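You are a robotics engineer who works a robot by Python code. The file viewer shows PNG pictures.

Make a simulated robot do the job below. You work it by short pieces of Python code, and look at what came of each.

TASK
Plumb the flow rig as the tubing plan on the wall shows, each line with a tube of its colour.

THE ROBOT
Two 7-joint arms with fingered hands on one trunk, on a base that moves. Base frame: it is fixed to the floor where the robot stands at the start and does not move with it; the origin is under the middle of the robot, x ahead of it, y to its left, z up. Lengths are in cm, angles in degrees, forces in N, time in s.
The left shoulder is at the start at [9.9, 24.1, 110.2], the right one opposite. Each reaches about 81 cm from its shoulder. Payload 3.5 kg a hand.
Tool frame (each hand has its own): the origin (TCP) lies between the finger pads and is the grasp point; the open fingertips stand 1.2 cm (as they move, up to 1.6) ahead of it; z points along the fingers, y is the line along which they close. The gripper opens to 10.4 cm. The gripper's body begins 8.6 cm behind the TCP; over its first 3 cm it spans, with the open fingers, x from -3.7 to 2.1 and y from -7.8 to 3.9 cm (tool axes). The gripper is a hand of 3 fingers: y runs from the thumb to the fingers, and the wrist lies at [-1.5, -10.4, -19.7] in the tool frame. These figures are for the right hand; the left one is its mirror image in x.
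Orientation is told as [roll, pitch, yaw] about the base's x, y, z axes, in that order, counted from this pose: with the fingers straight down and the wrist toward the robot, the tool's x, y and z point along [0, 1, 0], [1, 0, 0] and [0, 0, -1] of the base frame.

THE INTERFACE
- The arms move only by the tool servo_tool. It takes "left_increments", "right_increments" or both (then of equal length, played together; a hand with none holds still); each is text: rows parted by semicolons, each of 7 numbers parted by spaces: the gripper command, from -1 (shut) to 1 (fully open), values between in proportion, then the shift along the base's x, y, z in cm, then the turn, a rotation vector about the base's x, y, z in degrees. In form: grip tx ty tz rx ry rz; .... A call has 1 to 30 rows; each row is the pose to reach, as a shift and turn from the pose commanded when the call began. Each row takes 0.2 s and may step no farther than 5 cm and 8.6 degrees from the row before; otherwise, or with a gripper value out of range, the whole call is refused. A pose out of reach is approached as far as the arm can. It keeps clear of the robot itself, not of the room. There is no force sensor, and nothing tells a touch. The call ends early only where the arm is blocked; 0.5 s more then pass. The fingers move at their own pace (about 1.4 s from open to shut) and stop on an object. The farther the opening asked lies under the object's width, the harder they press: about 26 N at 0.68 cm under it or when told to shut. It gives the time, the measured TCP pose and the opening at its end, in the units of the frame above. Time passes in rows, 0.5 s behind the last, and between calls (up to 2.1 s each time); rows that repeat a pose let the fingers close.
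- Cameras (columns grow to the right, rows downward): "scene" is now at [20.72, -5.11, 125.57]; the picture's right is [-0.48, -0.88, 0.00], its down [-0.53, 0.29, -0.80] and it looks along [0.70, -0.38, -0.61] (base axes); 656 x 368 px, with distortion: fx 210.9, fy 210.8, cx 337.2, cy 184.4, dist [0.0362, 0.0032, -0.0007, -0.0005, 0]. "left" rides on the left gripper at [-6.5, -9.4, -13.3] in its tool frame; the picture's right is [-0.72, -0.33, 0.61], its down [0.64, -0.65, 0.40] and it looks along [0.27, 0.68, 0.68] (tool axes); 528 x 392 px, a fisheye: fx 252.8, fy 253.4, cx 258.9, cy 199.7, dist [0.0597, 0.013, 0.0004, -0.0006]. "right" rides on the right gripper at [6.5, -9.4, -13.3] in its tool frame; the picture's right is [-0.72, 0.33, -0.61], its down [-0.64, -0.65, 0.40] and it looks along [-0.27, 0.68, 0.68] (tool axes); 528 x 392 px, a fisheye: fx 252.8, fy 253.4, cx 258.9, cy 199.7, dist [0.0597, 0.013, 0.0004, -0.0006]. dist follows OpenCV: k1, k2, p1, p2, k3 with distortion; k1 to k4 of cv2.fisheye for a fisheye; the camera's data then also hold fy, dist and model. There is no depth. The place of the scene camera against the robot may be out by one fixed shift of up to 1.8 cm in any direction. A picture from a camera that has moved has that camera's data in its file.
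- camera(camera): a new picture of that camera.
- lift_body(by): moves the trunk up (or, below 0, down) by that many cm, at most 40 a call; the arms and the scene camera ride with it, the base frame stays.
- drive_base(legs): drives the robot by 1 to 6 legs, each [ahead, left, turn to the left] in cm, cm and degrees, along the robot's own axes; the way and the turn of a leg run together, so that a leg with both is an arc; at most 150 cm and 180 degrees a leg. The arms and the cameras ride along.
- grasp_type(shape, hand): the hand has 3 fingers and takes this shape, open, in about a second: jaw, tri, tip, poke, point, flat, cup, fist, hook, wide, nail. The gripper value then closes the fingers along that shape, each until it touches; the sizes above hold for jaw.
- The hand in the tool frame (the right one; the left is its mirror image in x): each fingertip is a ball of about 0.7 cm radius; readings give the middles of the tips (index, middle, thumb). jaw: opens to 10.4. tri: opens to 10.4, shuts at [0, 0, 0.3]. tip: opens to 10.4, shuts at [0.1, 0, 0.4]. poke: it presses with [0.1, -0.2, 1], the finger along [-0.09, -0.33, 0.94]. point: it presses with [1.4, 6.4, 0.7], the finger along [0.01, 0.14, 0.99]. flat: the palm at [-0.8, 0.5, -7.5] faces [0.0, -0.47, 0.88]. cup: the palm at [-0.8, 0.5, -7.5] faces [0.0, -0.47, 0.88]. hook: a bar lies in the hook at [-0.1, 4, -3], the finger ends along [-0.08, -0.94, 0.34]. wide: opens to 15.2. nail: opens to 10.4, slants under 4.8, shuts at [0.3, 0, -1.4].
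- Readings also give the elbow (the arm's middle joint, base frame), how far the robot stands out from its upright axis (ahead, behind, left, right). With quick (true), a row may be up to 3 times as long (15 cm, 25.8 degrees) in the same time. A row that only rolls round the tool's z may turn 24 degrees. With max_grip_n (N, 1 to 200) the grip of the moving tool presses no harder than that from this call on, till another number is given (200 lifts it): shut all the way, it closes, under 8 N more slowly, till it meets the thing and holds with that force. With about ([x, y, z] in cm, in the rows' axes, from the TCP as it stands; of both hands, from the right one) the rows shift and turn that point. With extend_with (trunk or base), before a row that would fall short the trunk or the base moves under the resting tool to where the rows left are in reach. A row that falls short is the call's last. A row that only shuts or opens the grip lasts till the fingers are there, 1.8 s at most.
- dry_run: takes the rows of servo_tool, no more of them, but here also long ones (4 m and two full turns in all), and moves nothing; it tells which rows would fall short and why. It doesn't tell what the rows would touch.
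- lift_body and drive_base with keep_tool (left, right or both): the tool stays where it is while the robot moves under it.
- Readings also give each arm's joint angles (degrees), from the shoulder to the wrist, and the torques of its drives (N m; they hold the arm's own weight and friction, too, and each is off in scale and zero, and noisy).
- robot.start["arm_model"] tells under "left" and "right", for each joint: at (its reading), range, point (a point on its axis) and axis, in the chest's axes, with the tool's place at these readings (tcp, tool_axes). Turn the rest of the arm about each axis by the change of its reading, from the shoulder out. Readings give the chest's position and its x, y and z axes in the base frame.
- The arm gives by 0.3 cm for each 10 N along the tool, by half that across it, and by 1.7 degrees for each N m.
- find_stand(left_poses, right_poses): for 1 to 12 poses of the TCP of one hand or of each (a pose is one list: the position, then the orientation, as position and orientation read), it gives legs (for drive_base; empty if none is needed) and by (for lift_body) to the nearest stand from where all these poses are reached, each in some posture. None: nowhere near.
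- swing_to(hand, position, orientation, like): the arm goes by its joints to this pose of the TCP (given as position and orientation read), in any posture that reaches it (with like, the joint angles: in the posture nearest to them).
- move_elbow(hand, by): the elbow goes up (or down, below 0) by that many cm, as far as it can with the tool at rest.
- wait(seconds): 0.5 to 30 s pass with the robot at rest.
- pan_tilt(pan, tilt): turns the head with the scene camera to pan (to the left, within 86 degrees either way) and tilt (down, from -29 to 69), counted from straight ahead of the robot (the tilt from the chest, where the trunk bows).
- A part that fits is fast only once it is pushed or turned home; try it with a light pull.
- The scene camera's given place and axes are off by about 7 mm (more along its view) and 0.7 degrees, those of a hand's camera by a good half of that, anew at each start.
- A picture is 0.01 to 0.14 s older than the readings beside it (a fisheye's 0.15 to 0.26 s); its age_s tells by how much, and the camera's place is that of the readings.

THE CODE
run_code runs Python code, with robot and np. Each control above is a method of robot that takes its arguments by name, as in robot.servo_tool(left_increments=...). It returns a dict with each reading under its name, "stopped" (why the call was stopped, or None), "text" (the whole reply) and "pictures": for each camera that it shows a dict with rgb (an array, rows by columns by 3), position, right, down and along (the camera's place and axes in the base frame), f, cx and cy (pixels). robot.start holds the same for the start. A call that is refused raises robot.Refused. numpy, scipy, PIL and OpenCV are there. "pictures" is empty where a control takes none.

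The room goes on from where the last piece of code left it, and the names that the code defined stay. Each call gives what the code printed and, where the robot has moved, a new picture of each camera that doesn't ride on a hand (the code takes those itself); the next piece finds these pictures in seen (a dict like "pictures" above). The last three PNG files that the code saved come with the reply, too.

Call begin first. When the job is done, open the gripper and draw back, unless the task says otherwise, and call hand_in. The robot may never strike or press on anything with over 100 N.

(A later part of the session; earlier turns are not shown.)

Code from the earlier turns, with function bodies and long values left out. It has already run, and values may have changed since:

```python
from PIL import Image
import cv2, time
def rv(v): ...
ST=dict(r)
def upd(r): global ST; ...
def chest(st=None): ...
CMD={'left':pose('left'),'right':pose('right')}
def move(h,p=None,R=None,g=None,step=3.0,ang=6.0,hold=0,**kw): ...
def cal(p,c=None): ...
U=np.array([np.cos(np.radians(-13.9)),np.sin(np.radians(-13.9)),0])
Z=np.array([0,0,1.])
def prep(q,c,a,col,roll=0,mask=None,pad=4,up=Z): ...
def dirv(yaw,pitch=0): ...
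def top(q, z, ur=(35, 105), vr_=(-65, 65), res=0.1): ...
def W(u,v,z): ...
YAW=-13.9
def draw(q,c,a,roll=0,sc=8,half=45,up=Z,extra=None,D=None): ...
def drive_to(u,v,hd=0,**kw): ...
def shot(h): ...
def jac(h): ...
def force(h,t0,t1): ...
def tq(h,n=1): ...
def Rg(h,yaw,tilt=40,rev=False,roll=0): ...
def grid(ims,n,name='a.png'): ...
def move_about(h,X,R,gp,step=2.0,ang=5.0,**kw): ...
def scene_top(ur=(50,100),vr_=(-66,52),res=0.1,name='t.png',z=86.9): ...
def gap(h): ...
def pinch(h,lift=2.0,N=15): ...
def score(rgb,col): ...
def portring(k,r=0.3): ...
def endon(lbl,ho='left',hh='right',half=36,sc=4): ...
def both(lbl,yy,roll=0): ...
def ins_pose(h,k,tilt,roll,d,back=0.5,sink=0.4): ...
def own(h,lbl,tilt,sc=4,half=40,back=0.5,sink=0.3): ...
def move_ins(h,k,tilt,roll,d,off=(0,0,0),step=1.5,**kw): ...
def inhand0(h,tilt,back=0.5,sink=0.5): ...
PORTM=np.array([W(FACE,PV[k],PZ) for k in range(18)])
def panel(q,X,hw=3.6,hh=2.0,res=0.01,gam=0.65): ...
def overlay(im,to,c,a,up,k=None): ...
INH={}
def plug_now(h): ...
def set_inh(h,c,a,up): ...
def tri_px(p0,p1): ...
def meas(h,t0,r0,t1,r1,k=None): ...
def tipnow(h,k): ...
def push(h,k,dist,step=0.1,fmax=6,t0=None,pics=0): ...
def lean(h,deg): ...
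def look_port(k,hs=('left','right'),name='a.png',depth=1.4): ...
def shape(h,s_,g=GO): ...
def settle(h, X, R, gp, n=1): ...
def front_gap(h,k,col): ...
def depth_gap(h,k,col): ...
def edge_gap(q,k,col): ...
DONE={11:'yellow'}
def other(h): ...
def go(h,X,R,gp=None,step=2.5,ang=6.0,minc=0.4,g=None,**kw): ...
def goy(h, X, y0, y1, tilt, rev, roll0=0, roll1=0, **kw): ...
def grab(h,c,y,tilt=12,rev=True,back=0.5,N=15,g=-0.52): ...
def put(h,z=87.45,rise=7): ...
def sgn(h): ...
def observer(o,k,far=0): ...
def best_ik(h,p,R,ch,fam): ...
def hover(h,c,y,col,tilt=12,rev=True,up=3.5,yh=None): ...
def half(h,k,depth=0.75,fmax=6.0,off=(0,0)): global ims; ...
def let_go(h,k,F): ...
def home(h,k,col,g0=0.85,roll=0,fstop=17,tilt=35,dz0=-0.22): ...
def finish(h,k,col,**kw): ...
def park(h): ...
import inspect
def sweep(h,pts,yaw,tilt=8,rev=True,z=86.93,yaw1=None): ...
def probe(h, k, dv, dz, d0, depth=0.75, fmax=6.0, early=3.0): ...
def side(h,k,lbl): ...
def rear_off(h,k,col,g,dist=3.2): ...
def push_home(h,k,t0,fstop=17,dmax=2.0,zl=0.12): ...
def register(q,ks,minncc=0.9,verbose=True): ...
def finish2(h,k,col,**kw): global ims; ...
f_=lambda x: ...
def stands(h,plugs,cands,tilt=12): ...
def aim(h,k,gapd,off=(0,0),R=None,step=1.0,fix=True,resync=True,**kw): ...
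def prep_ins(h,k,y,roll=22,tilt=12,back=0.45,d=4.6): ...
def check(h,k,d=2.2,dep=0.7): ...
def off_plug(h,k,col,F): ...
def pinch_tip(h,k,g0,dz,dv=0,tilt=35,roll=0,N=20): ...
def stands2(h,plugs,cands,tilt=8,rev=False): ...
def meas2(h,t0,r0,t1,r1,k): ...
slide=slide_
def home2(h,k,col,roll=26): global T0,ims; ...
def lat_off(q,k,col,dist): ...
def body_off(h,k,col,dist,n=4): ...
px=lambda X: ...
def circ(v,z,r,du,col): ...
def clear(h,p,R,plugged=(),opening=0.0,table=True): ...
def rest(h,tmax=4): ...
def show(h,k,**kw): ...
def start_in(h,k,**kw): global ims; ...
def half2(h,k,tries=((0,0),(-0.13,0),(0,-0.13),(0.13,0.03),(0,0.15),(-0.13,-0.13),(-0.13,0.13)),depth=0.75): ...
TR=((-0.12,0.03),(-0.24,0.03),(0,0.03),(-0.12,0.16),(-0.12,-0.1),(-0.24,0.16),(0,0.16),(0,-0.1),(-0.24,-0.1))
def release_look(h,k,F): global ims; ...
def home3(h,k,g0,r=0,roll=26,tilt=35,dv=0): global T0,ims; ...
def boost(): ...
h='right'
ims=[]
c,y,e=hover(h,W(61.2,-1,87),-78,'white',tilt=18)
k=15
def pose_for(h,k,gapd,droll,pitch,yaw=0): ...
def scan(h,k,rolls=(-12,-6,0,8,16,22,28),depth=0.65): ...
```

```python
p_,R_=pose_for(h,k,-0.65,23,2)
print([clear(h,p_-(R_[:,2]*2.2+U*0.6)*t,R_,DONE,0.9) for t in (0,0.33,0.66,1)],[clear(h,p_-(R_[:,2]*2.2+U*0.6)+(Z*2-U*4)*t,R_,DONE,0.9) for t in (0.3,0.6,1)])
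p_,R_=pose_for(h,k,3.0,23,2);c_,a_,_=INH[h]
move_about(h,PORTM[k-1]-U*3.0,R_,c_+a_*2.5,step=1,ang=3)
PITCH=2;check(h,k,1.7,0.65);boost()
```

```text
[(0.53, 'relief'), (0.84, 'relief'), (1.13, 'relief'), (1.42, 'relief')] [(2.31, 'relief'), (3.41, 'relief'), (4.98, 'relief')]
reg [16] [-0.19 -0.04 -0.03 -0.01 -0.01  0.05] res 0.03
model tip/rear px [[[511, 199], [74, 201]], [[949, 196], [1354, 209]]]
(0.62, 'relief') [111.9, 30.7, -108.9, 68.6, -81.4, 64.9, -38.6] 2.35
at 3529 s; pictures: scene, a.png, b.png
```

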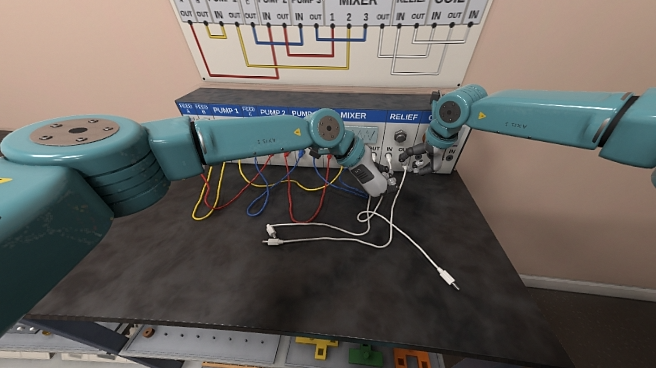

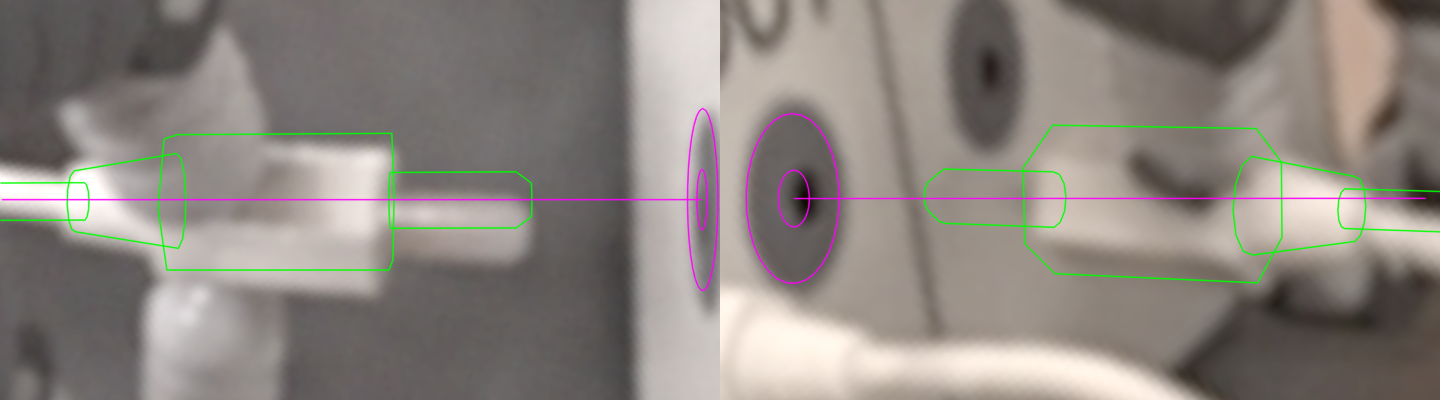

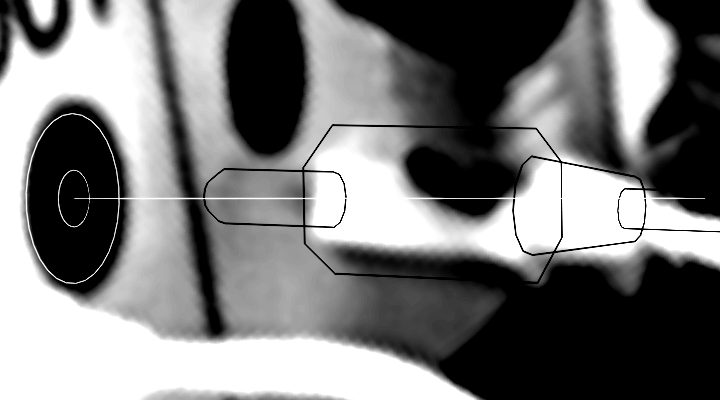

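```python
meas(h,(512,230),(72,200),(952,195),(1358,210),k)
check(h,k,1.4,0.65);boost()
```

```text
len 4.51 yaw -3.5 pitch 0.7 in-hand [0.68 0.06 0.47] [0.97 0.07 0.24]
tip-port [-1.62 -0.28 -0.06]
reg [16] [-0.18 -0.03 -0.04 -0.01 -0.01  0.05] res 0.02
model tip/rear px [[[511, 199], [73, 201]], [[949, 195], [1353, 211]]]
(0.51, 'coil') [111.4, 31.2, -108.4, 68.6, -81.8, 63.7, -42.4] 2.35
at 3531 s; pictures: scene, a.png, b.png
```

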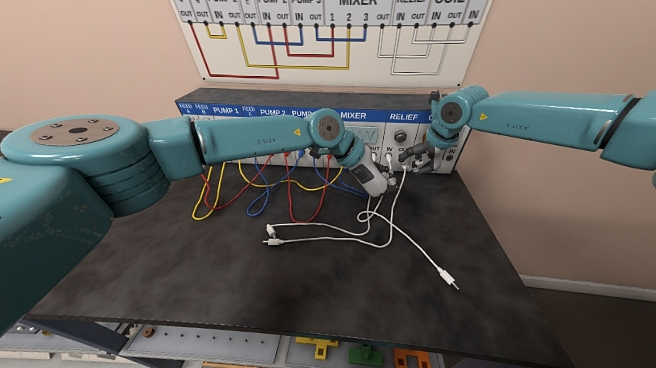

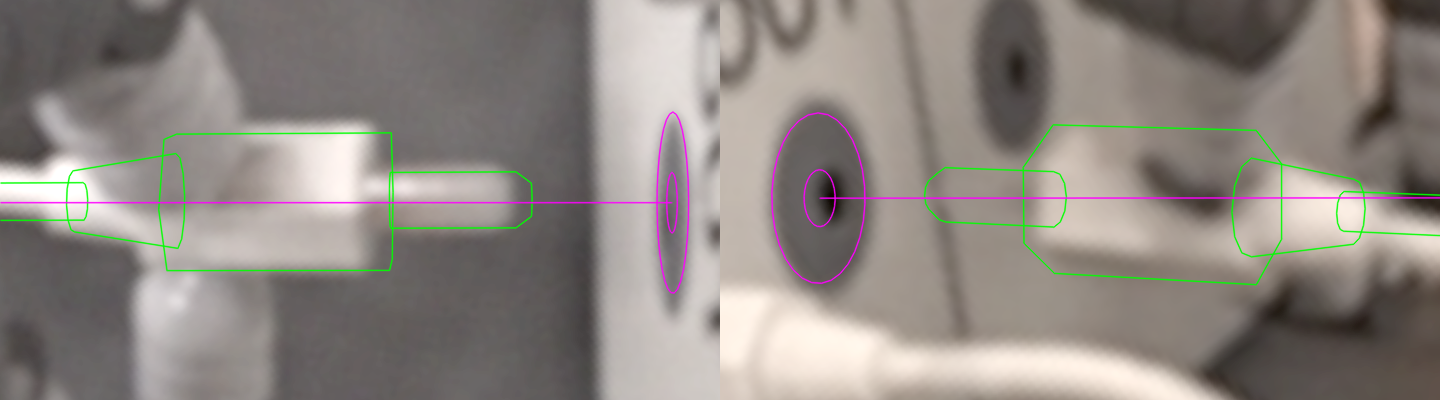

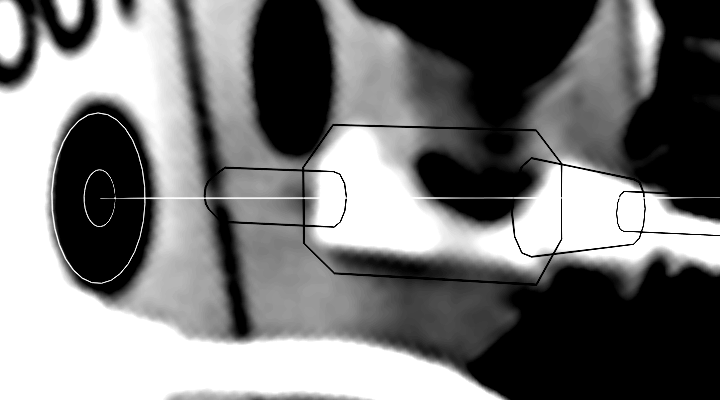

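```python
meas2(h,(493,199),(52,197),(958,196),(1364,214),k)
d,F=half2(h,k,tries=TR,depth=0.75)
look_port(k,(h,other(h)),depth=0.7)
```

```text
len 4.42 yaw -0.6 pitch 2.1 in-hand [0.54 0.01 0.46] [0.97 0.07 0.23]
tip-port [-1.55  0.04  0.04]
bias [-0.02 -0.03 -0.07]
-0.5:[ 0.  -0.1 -0.3] -0.3:[-0.2  0.1 -0.1] -0.1:[-0.1 -0.1 -0.1] 0.0:[ 0.  -0.  -0.3] 0.1:[ 0.1  0.  -0. ] 0.2:[-0.  -0.1  0.1] 0.3:[1.6 0.2 0.3] 0.4:[3.6 0.5 0.6] tip [ 0.22 -0.18 -0.08]
-0.5:[-0.2  0.1  0. ] -0.3:[ 0.  -0.   0.1] -0.1:[-0.   0.1  0. ] 0.0:[-0.1  0.1  0. ] 0.1:[-0.1 -0.   0.3] 0.2:[-0.2 -0.2  0.5] 0.3:[1.6 0.2 0.6] 0.4:[2.5 0.3 0.5] 0.5:[ 3.1 -0.7  0.9] 0.6:[6.5 0.1 1.2] tip [ 0.44 -0.3   0.13]
-0.5:[-0.  0. -0.] -0.3:[ 0.1  0.1 -0.3] -0.1:[ 0.1 -0.   0. ] 0.0:[-0.  0. -0.] 0.1:[ 0.1 -0.1 -0. ] 0.2:[-0.1 -0.2  0.2] 0.3:[ 1.4 -0.1  0.2] 0.4:[1.4 0.1 0.9] 0.5:[1.4 0.8 1.3] 0.6:[2.1 0.9 2.2] 0.7:[3.2 1.  1.6] 0.8:[5.  1.1 0.5] tip [ 0.78 -0.07 -0.08]
clear (0.27, 'coil') gap 2.15
at 3573 s; pictures: scene, a.png
```

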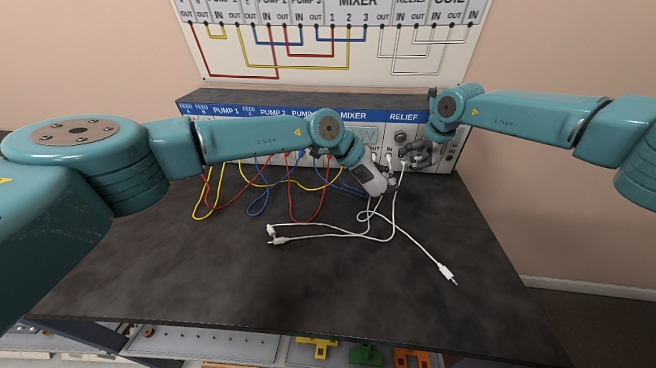

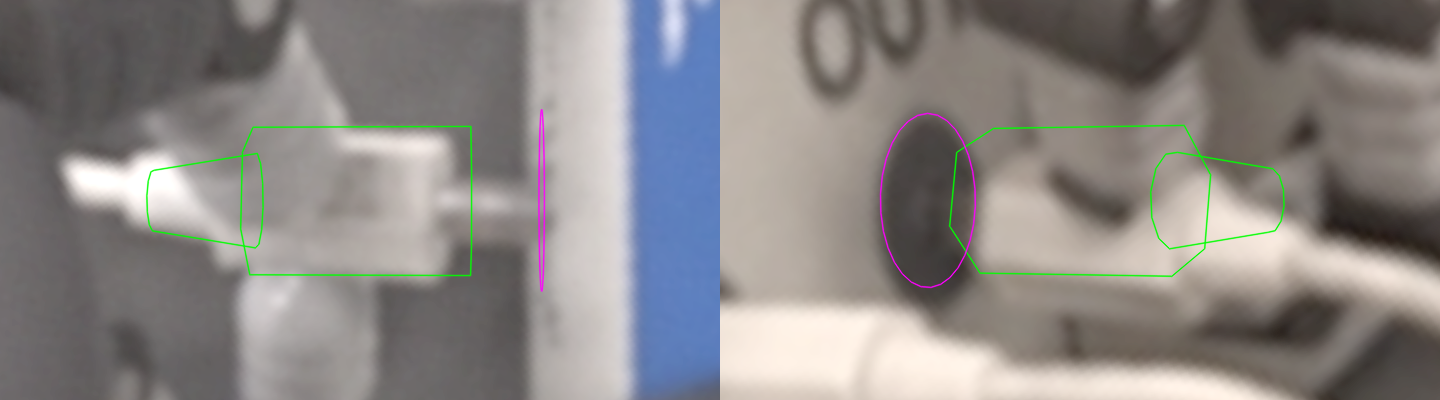

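```python
move(h,CMD[h][0]-U*0.12);t1=tq(h,3);ims=[]
for i in range(3):
    move(h,CMD[h][0]+W(0.03,-0.05,0.09));F2=force(h,t1,tq(h,2));print(F2.round(1),gap(h),clear(h,*CMD[h],DONE,0.2));side(h,k,str(i))
    if np.linalg.norm(F2)>3.5: break
grid(ims,3,'b.png');look_port(k,(h,other(h)),depth=0.5)
```

```text
[-1.2 -0.6  0.3] 2.15 (0.33, 'coil')
[-1.4 -0.8  0.5] 2.15 (0.28, 'coil')
[-1.3 -1.9  1.8] 2.15 (0.23, 'coil')
at 3577 s; pictures: scene, b.png, a.png
```

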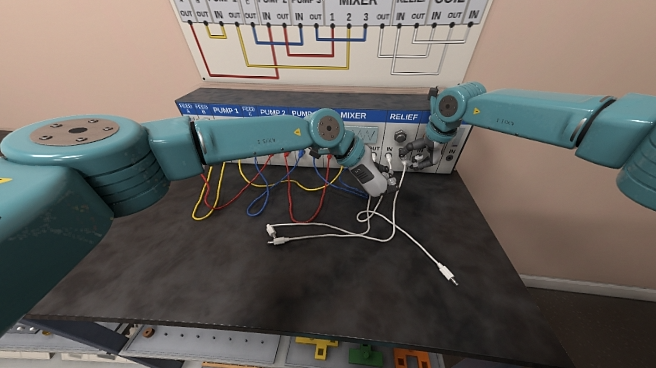

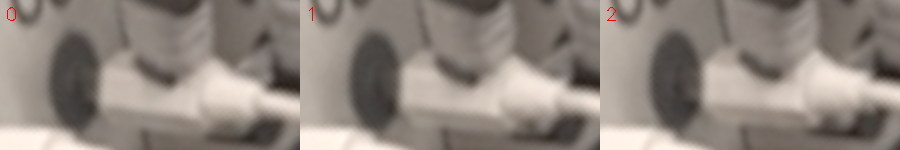

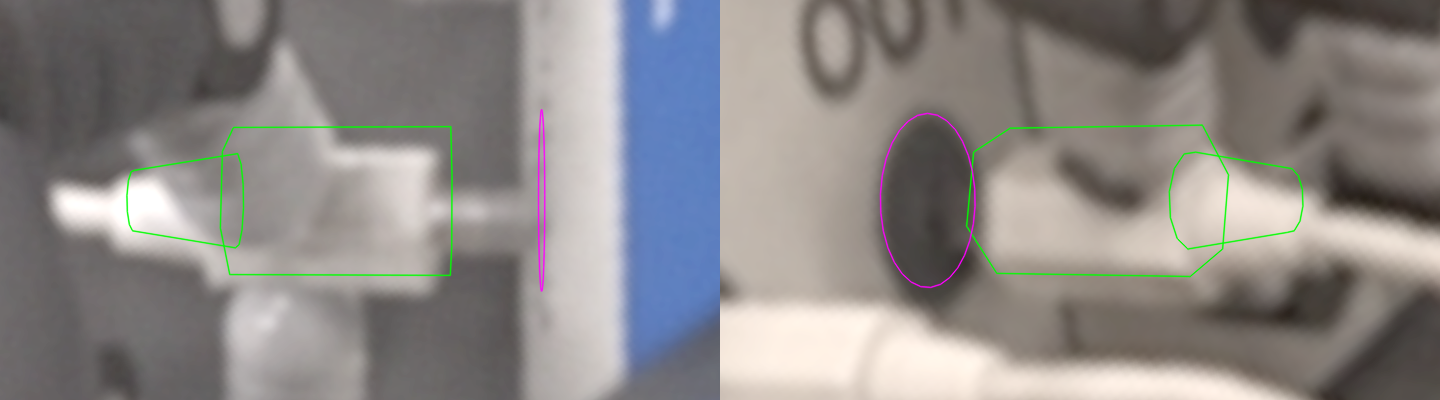

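```python
best=None
for dr in (-8,-6,-4,-2,0,2):
    Rr=rv(U*dr);p_=PORTM[k-1]+Rr@(CMD[h][0]-PORTM[k-1]);R_=Rr@CMD[h][1];cl=clear(h,p_+U*0.33,R_,DONE,0.0);print(dr,cl)
    if best is None or cl[0]>best[0]: best=(cl[0],dr,p_,R_)
if best[1]!=0: move(h,best[2]+W(0,0.04,-0.04),best[3],ang=1.5)
else: move(h,CMD[h][0]+W(0,0.04,-0.04))
for i in range(5):
    move(h,CMD[h][0]+U*0.08);F=force(h,t1,tq(h,2));print(F.round(1),gap(h),clear(h,*CMD[h],DONE,0.0))
    if F[0]>3.5: break
look_port(k,(h,other(h)),depth=0.6)
```

```text
-8 (-0.26, 'coil')
-6 (-0.26, 'coil')
-4 (-0.23, 'coil')
-2 (-0.14, 'coil')
0 (-0.09, 'coil')
2 (-0.01, 'coil')
[ 1.4 -0.2  2.8] 2.15 (0.23, 'coil')
[ 1.6 -0.3  2.8] 2.15 (0.16, 'coil')
[ 0.7 -0.1  2.7] 2.15 (0.09, 'coil')
[ 0.7 -0.4  3. ] 2.15 (0.01, 'coil')
[ 0.7 -0.3  3.1] 2.15 (-0.06, 'coil')
at 3582 s; pictures: scene, a.png
```

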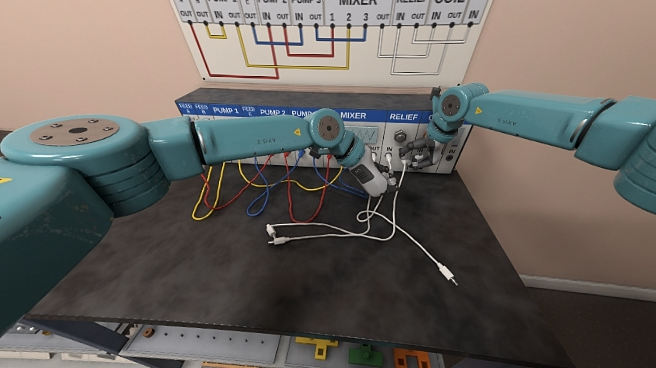

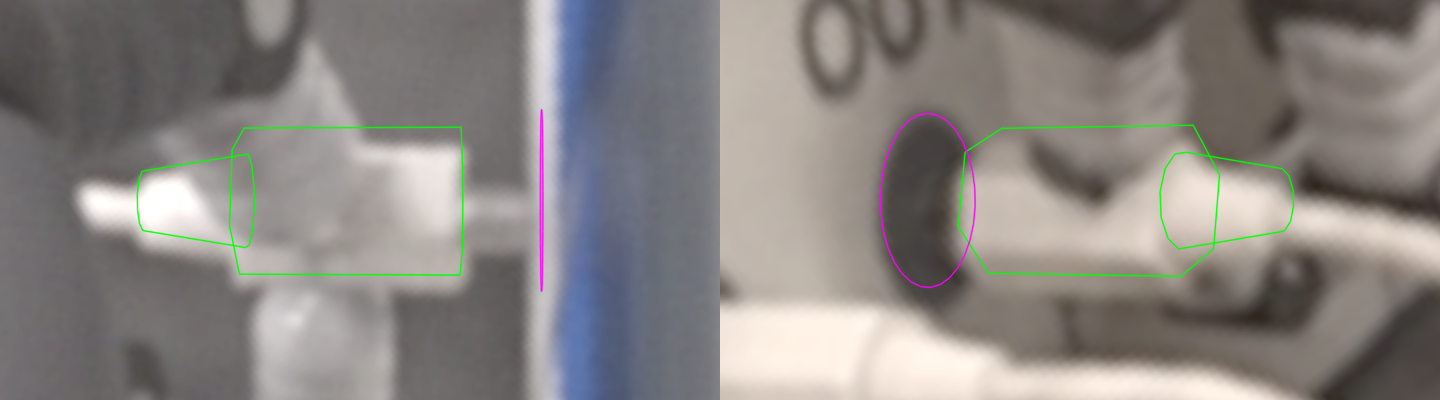

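```python
move(h,CMD[h][0]-Z*0.07)
release_look(h,k,np.array([3.0,0,0]))
```

```text
at 3599 s; pictures: scene, a.png
```

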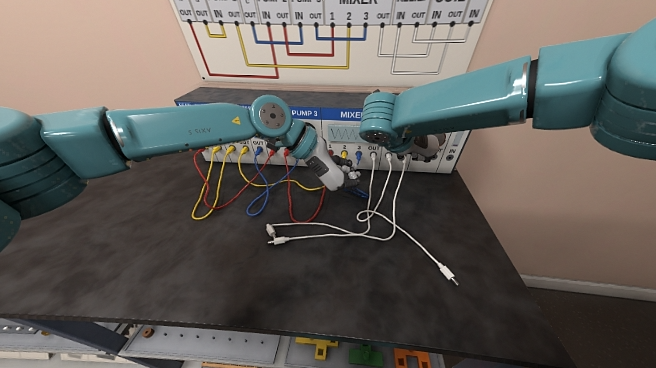

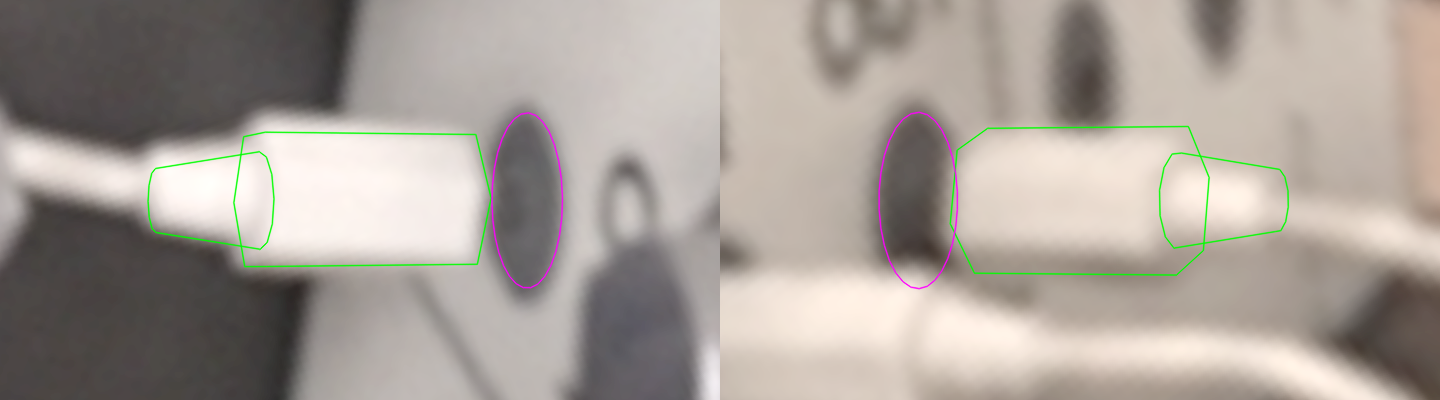

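```python
home3(h,k,0.7,0,roll=12,tilt=42,dv=0.0)
```

```text
clear 12 (1.24, 'relief') clear 0 (0.49, 'plug14') 
bias [ 0.   -0.07  0.14]
pinched 2.27 [-0.1  0.   0.2] [-0.3  0.1  0.1]
d 1.52 2/0/0 3/0/0 5/-0/0 5/0/1 7/1/0 7/1/0 8/1/0 8/0/0 9/0/-0 10/1/1 8/0/1 8/0/1 9/0/0 10/0/-0 12/0/0 13/0/0 15/1/0 16/1/-1 18/1/-2 gap 2.27 tot [ 0.   -0.06]
gaps [0.26, 0.43]
at 3636 s; pictures: scene, b.png, a.png
```

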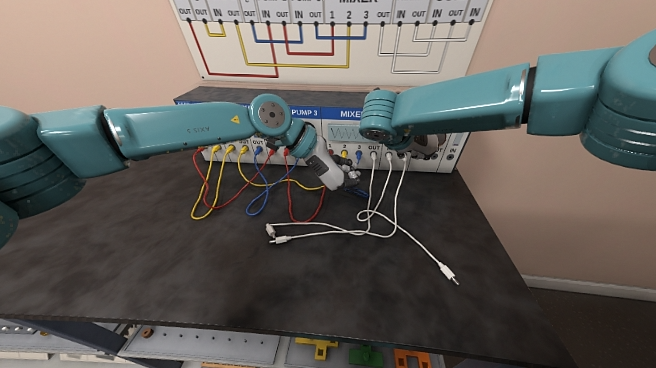

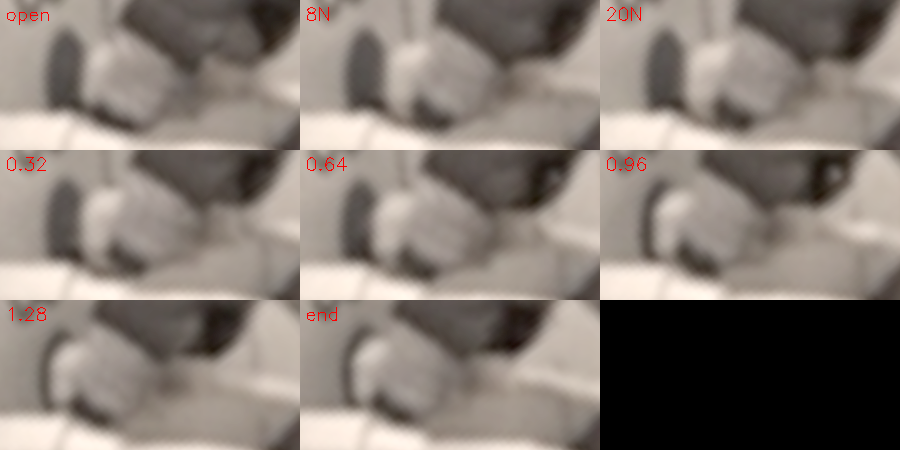

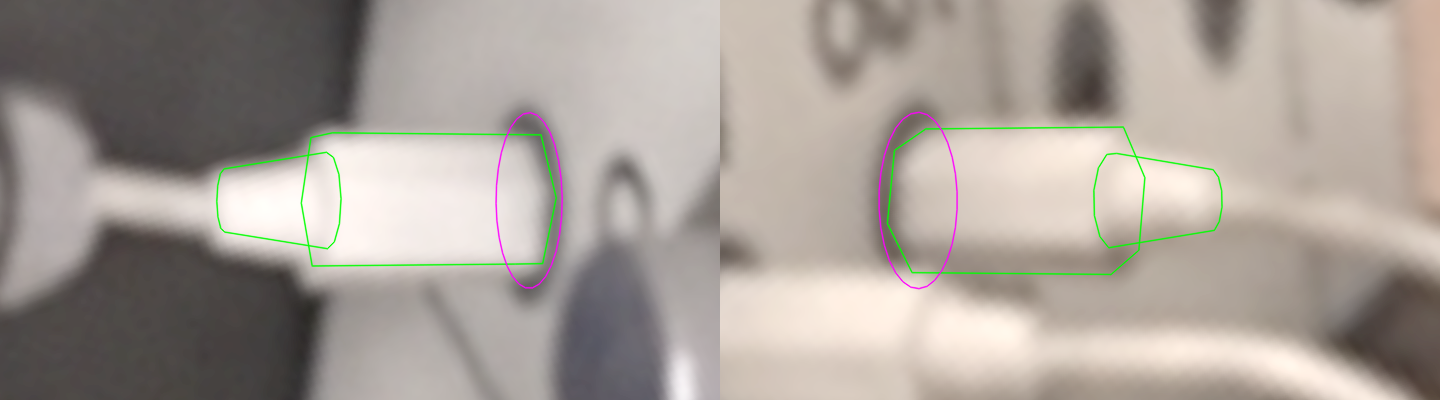

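```python
DONE[15]='white';park('right')
go('left',W(70,2,112),Rg('left',-35,20,True),gp=np.zeros(3))
q=scene_top((50,100),(-66,-2),0.06)
```

```text
at 3650 s; pictures: scene, t.png
```

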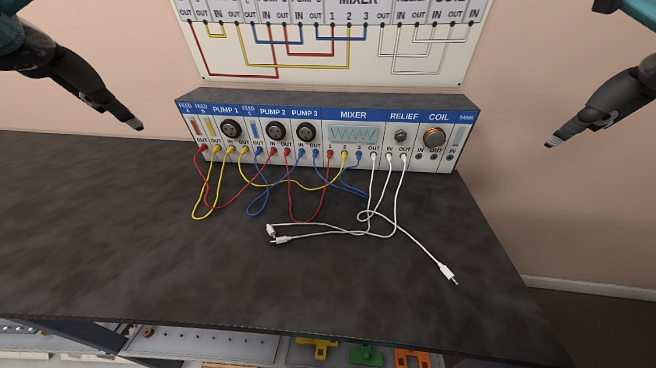

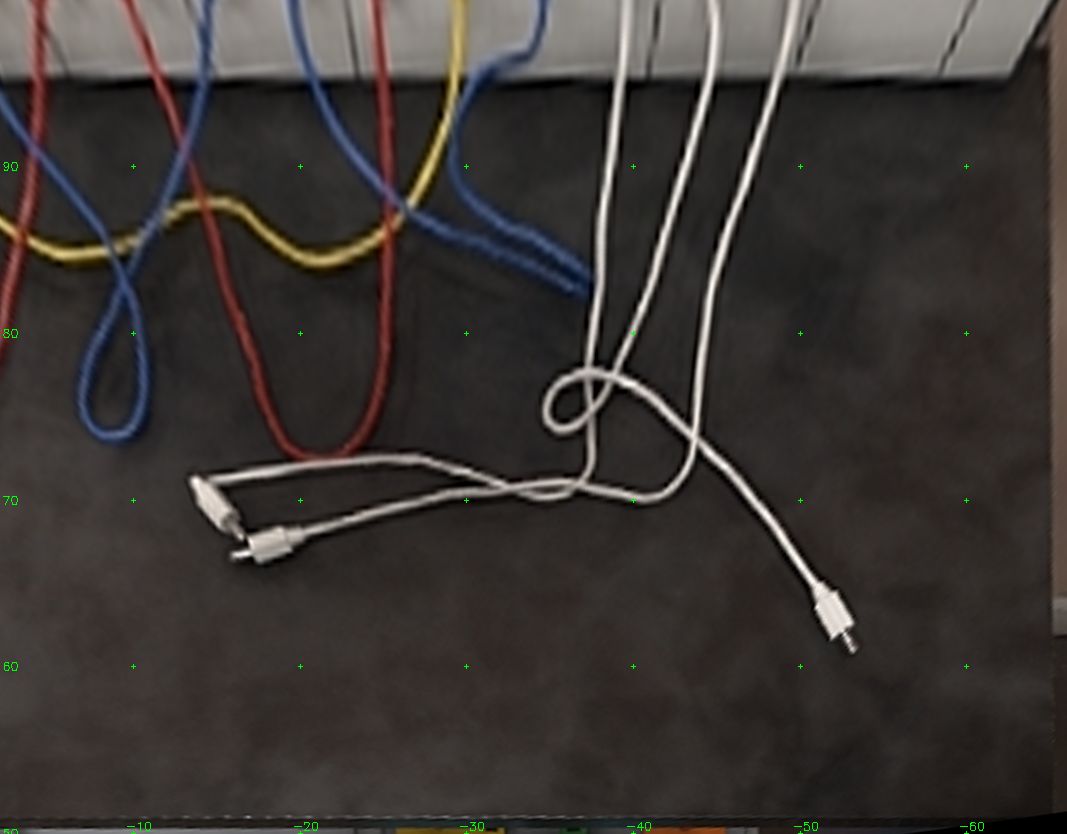

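```python
stands2('right',[(67.4,-18.3,108),(58,-24,140),(55.5,-36,190)],[(14,-10,5),(16,-5,5),(14,-15,5)],8,False)
stands2('right',[(69.7,-15,-140),(62,-20,-150)],[(14,-10,5),(16,-5,5),(16,0,5)],8,True)
drive_to(16,-5,5)
h='right';ims=[]
go(h,W(66,-24,102),Rg(h,-30,10,True),gp=np.zeros(3))
slide(h,W(67.4,-18.3,87),108,'white',W(55.5,-37,87),190,rev=False,via=[(61,-19.5,130),(56,-27,160)])
go(h,W(66,-40,110),Rg(h,35,20,True),gp=np.zeros(3))
grid(ims,1)
q=scene_top((48,100),(-66,-2),0.07)
```

```text
right (14, -10, 5) [(9, [-52.0, 106.0, 22.0]), (16, [-61.0, 99.0, 16.0]), (14, [-95.0, 101.0, -18.0])]
right (16, -5, 5) [(13, [-53.0, 102.0, 25.0]), (16, [-65.0, 99.0, 16.0]), (9, [-103.0, 106.0, -23.0])]
right (14, -15, 5) [(5, [-55.0, 110.0, 22.0]), (16, [-57.0, 99.0, 17.0]), (17, [-88.0, 98.0, -12.0])]
right (14, -10, 5) [(22, [-51.0, 93.0, 85.0]), (40, [-55.0, 75.0, 107.0])]
right (16, -5, 5) [(26, [-50.0, 89.0, 88.0]), (38, [-55.0, 77.0, 106.0])]
right (16, 0, 5) [(24, [-50.0, 91.0, 84.0]), (35, [-55.0, 80.0, 100.0])]
base [15.7 -4.5  4.9]
plug [ 67.03 -17.83  87.  ] 108.1 fit 0.22
gap 2.12
gap 1.36
at 3677 s; pictures: scene, a.png, t.png
```

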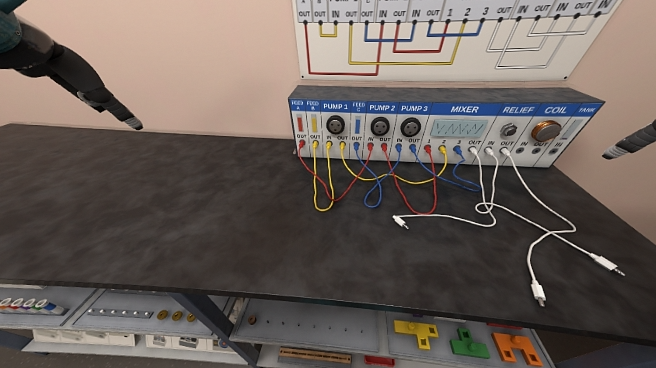

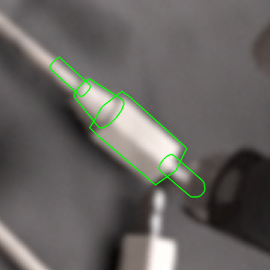

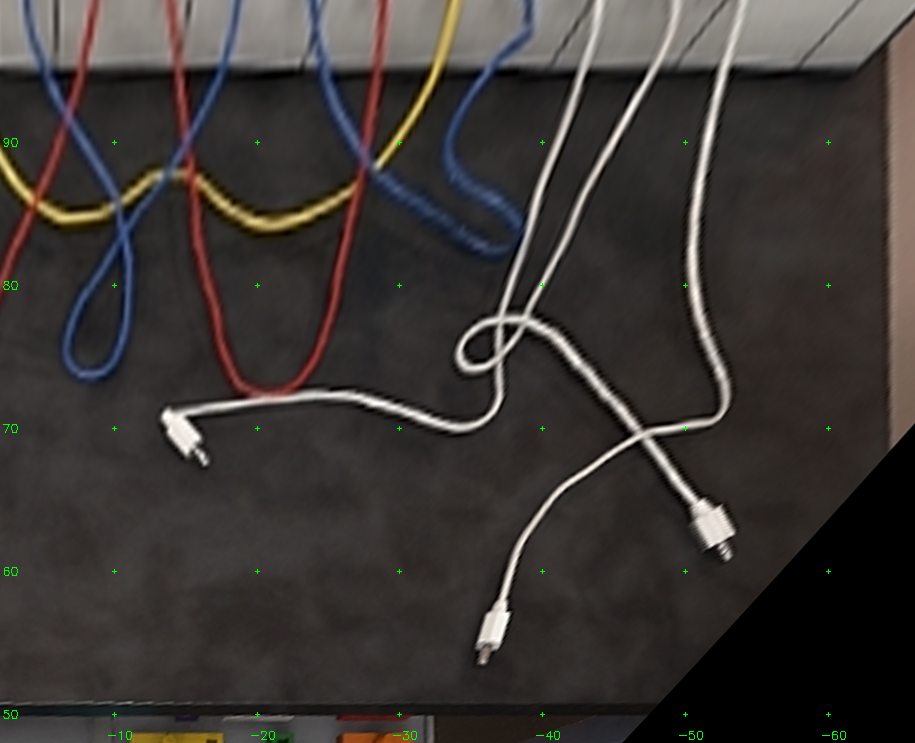

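```python
h='right';ims=[]
go(h,W(66,-28,104),Rg(h,-40,12,True),gp=np.zeros(3))
go(h,W(66,-18,100),Rg(h,-120,10,True),gp=np.zeros(3))
slide(h,W(69.5,-14.8,87),-143,'white',W(61,-21,87),-160,fwd=0.4,dz=0.2,g=-0.54,emax=0.36)
c,y,e=hover(h,W(61,-21,87),-165,'white',tilt=18);grid(ims,2);print(ST['right_joint angles'])
```

```text
plug [ 68.98 -14.63  87.  ] -149.9 fit 0.319
gap 1.84
gap 1.47
plug [ 59.08 -20.37  87.  ] -177.3 fit 0.461
[119.0, 43.2, -123.9, 88.6, -32.6, 69.8, 108.7]
at 3702 s; pictures: scene, a.png
```

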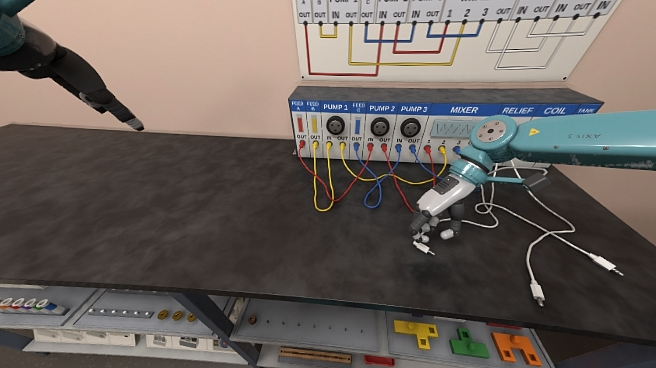

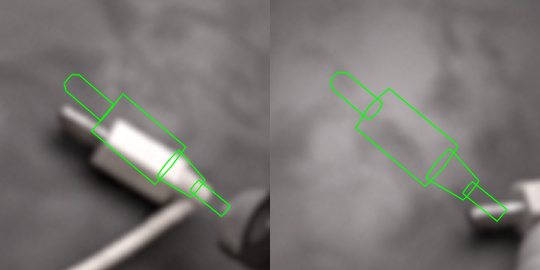

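```python
go(h,W(66,-15,93),Rg(h,-130,18,True));upd(robot.wait(seconds=1.0))
q=cal(shot(h));im=top(q,87.0,(56,76),(-30,-10),0.03).copy()
for u in range(58,76,2):
    for v in range(-28,-10,2): cv2.drawMarker(im,(int((-10-v)/0.03),int((76-u)/0.03)),(0,255,0),cv2.MARKER_CROSS,5,1)
Image.fromarray(im).save('a.png');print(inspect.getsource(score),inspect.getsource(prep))
```

```text
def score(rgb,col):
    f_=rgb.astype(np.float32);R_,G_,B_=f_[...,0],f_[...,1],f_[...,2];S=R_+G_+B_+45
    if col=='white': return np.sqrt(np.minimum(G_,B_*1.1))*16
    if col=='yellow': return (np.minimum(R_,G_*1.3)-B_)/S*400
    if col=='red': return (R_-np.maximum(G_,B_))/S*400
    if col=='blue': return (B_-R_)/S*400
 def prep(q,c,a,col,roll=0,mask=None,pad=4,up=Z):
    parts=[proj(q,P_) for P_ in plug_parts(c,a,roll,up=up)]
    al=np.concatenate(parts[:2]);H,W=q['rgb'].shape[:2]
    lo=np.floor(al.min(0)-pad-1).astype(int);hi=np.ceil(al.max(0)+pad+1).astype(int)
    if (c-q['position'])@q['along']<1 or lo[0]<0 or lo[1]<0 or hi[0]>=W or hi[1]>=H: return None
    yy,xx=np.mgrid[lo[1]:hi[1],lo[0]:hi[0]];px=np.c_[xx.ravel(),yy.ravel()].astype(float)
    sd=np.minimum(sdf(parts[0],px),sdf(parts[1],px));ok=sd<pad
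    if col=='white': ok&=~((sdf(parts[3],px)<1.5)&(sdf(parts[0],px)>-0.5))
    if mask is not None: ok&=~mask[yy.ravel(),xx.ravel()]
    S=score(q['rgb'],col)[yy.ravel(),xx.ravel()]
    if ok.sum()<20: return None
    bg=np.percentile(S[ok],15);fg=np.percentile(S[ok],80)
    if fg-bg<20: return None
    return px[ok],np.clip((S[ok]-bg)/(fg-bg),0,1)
at 3705 s; pictures: scene, a.png
```

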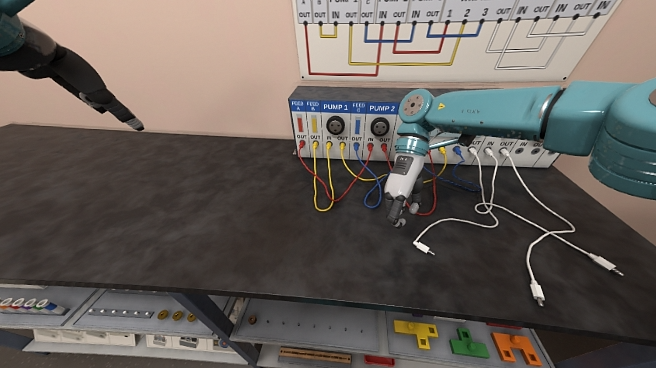

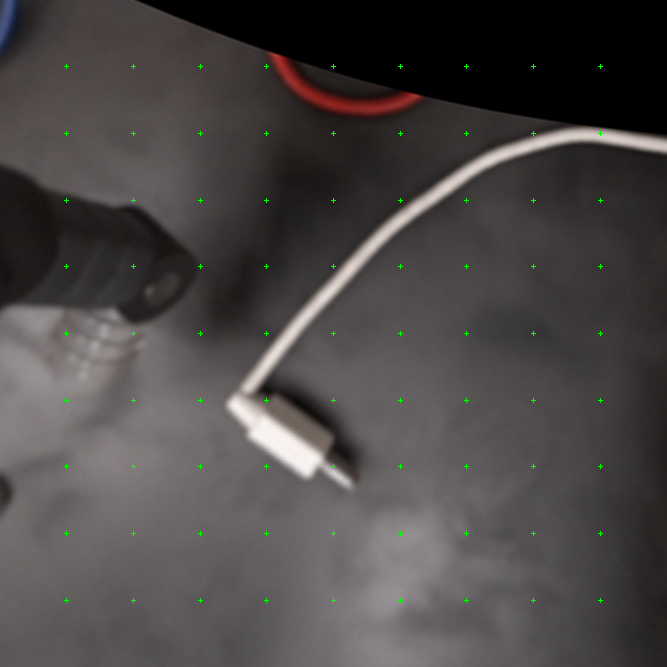

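```python
ims=[];c0=W(62.9,-18.72,87)
c,y,e=hover(h,c0,-122,'white',tilt=18)
q=cal(shot(h));ims.append(draw(q,c0,dirv(-122+YAW),half=45,sc=3));grid(ims,2)
```

```text
plug [ 62.74 -18.58  87.  ] -128.0 fit 0.294
at 3707 s; pictures: scene, a.png
```

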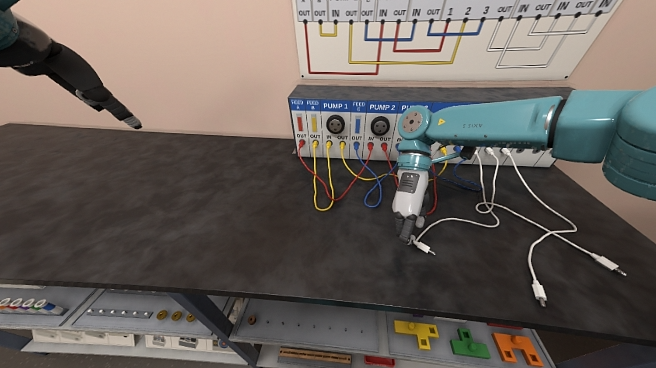

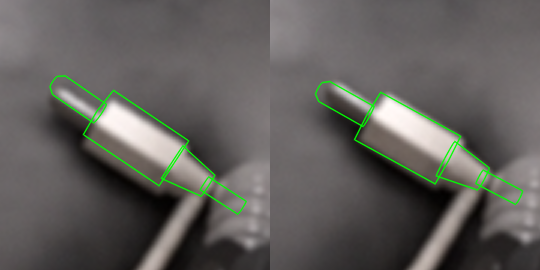

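```python
ims=[];c=W(62.93,-18.75,87);y=-124
grab(h,c,y,tilt=18,back=0.35);grid(ims,1,'b.png')
go(h,W(61,-22,95),Rg(h,-125,18,True),step=1.5,ang=4)
go(h,W(61,-34,96),Rg(h,-105,18,True),step=1.5,ang=4)
drive_to(18,-22,5,keep_tool='right');print(gap(h))
go(h,W(65,-47,96),Rg(h,-65,18,True,10),step=1.5,ang=4)
drive_to(21.5,-35,4,keep_tool='right');print(gap(h))
go(h,W(78,-54,95),Rg(h,-15,18,True,15),step=1.5,ang=4)
k=16;PITCH=0
prep_ins(h,k,-15,tilt=18,roll=17,back=0.55);boost()
```

```text
touch dz -0.35 [0.1, 0.1, -0.2, -0.0, -0.0, -0.2, -2.4] z 86.79
gap 2.47 2.27
base [ 18.2 -22.5   4.9]
2.26
base [ 21.5 -34.9   5.3]
2.48
gap 2.14 [114.6, 24.6, -115.5, 71.3, -96.9, 82.1, -29.8]
reg [17, 18] [ 0.03  0.1  -0.05 -0.06 -0.02 -0.04] res 0.48
model tip/rear px [[[511, 200], [73, 199]], [[944, 200], [1360, 201]]]
at 3756 s; pictures: scene, a.png, b.png
```

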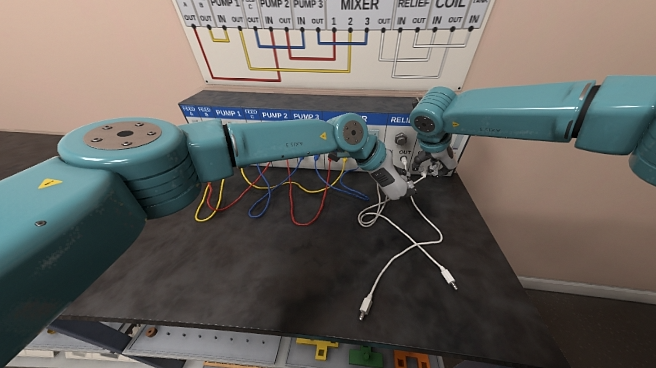

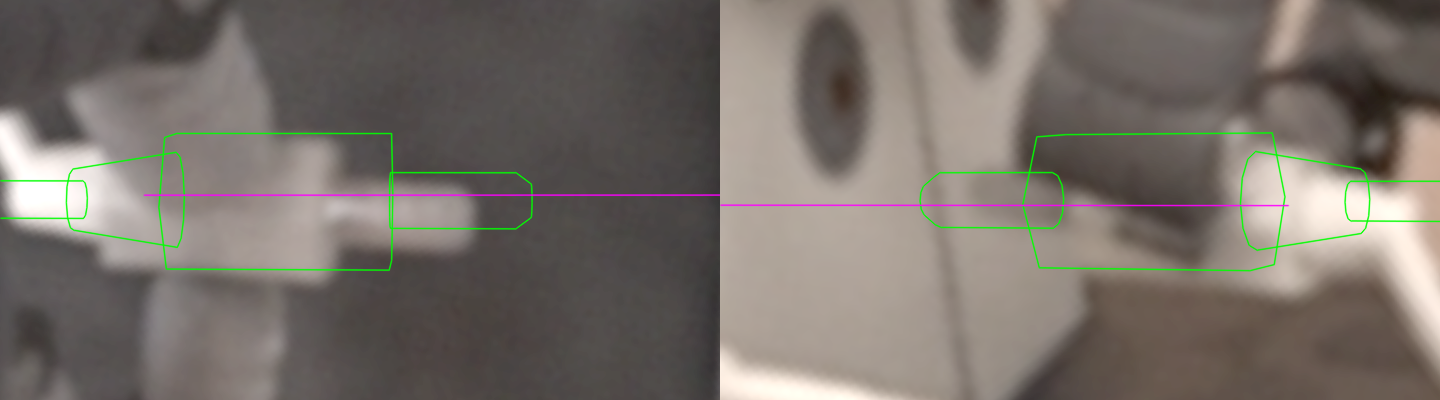

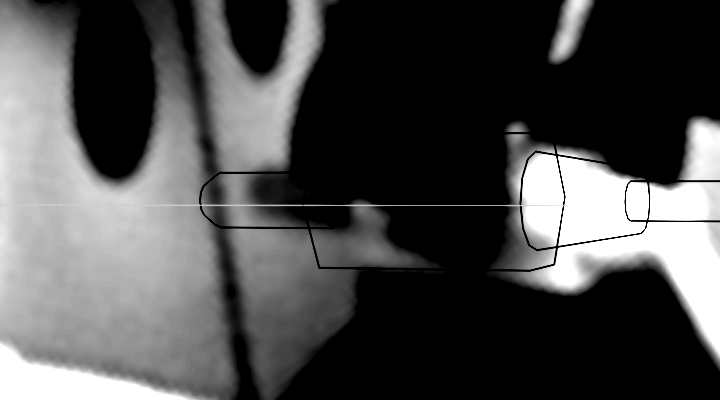

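```python
meas(h,(455,216),(12,187),(992,195),(1400,220),k)
scan(h,k,rolls=(-10,-5,0,5,10),depth=0.6)
```

```text
len 4.41 yaw -4.1 pitch 1.4 in-hand [-0.06 -0.07  0.4 ] [0.96 0.06 0.27]
tip-port [-3.63 -0.2   0.06]
1.5 [(-10, -0.19, 'coil'), (-5, -0.07, 'coil'), (0, -0.08, 'coil'), (5, 0.06, 'coil'), (10, -0.02, 'coil')]
3 [(-10, -0.05, 'coil'), (-5, 0.09, 'coil'), (0, 0.08, 'coil'), (5, 0.22, 'coil'), (10, 0.15, 'coil')]
at 3756 s; pictures: none, as the robot has not moved
```

```python
p_,R_=pose_for(h,k,3.0,5,3);c_,a_,_=INH[h]
move_about(h,PORTM[k-1]-U*3.0,R_,c_+a_*2.5,step=1,ang=3)
PITCH=3;check(h,k,1.6,0.6);boost()
```

```text
model tip/rear px [[[511, 202], [75, 196]], [[947, 193], [1356, 214]]]
(0.22, 'coil') [113.5, 26.1, -114.4, 68.2, -96.3, 75.5, -36.0] 2.24
at 3760 s; pictures: scene, a.png, b.png
```

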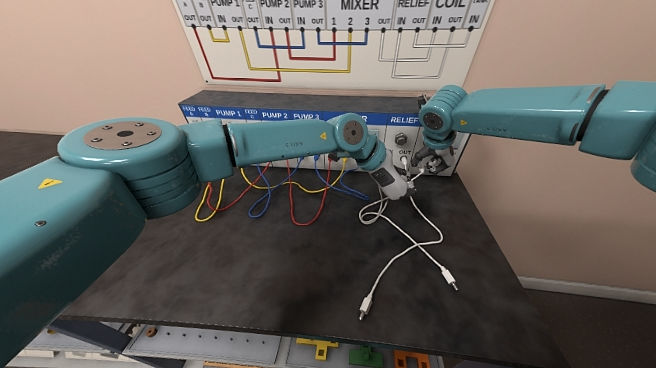

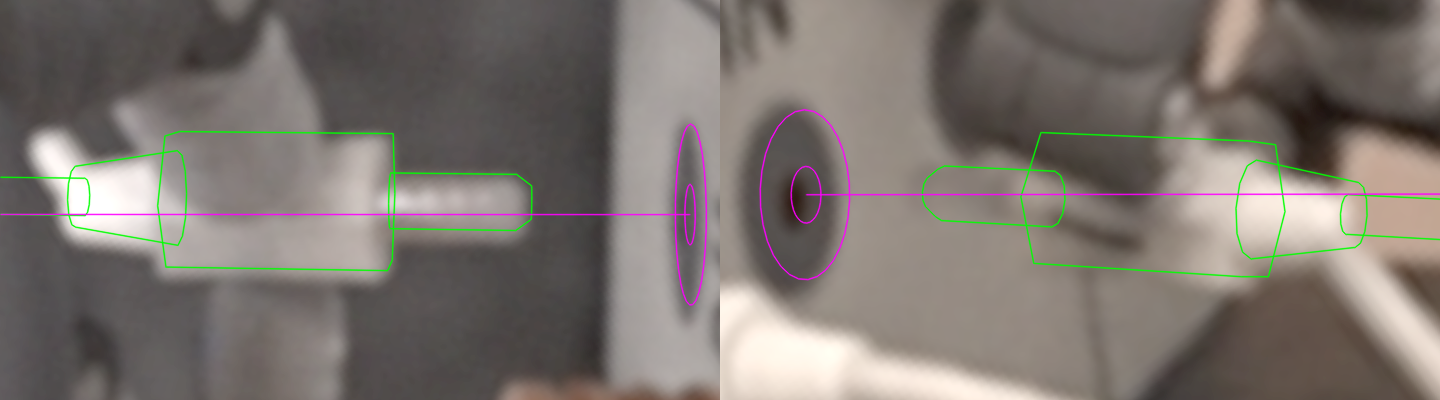

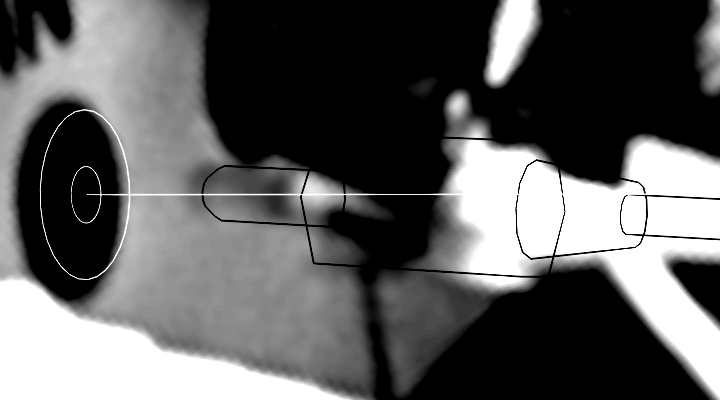

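```python
meas2(h,(512,208),(72,203),(950,186),(1355,212),k)
TR2=((-0.05,0.0),(-0.17,0.0),(0.07,0.0),(-0.05,-0.13),(-0.05,0.13),(-0.17,-0.13),(0.07,-0.13))
d,F=half2(h,k,tries=TR2,depth=0.65)
look_port(k,(h,other(h)),depth=0.6)
```

```text
len 4.39 yaw -0.2 pitch 3.3 in-hand [-0.05 -0.03  0.35] [0.96 0.06 0.26]
tip-port [-1.59  0.08  0.13]
bias [ 0.1  -0.01 -0.04]
-0.5:[ 0.1 -0.  -0.2] -0.3:[ 0.1  0.2 -0.1] -0.1:[ 0.1 -0.1 -0.1] 0.0:[ 0.1  0.  -0.2] 0.1:[ 0.2  0.2 -0.1] 0.2:[ 0.4 -0.   0.3] 0.3:[ 0.7 -0.3  0.3] 0.4:[ 0.7 -0.1  0.7] 0.5:[ 2.4 -0.7  0.1] 0.6:[ 3.  -0.4 -0.8] 0.7:[ 4.4  0.2 -0.2] tip [ 0.46 -0.11 -0.15]
clear (0.18, 'coil') gap 2.2
at 3777 s; pictures: scene, a.png
```

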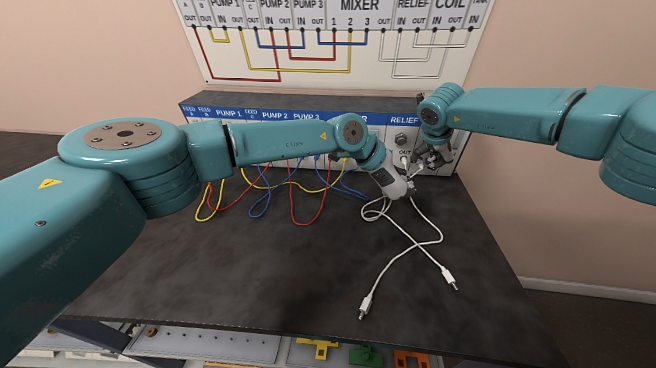

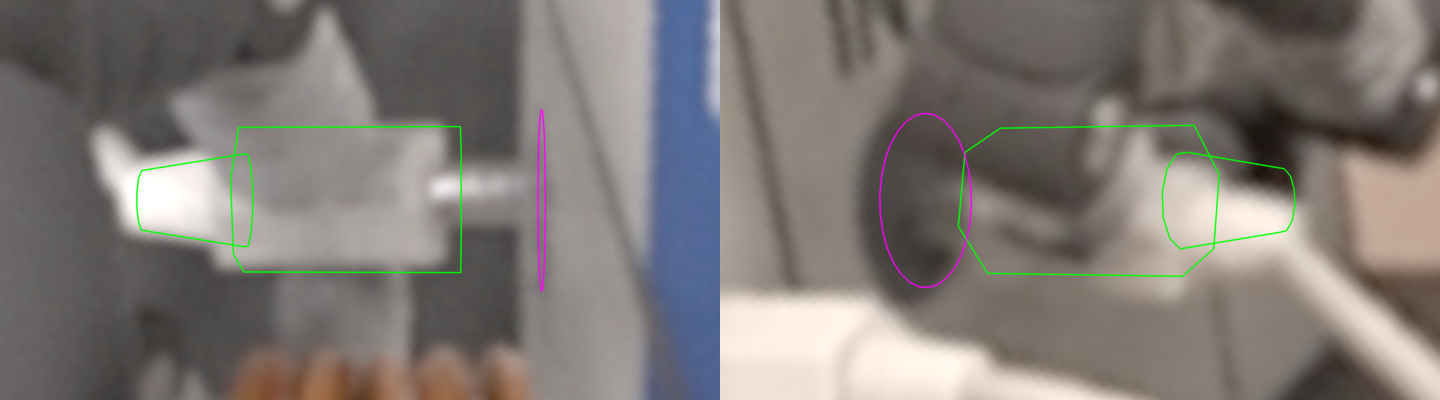

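```python
t1=tq(h,3);F0=F.copy()
for i in range(3):
    move(h,CMD[h][0]+U*0.07+Z*0.02);F2=force(h,t1,tq(h,2))+F0;print(F2.round(1),gap(h),clear(h,*CMD[h],DONE,0.0),tipnow(h,k))
    if F2[0]>6: break
look_port(k,(h,other(h)),name='b.png',depth=0.6)
```

```text
[ 5.6 -0.6 -0.3] 2.2 (0.11, 'coil') [ 0.48 -0.11 -0.14]
[ 5.  -1.1  1.2] 2.2 (0.04, 'coil') [ 0.51 -0.11 -0.1 ]
[ 5.  -0.4 -0.2] 2.2 (-0.02, 'coil') [ 0.78 -0.13  0.01]
at 3781 s; pictures: scene, b.png
```

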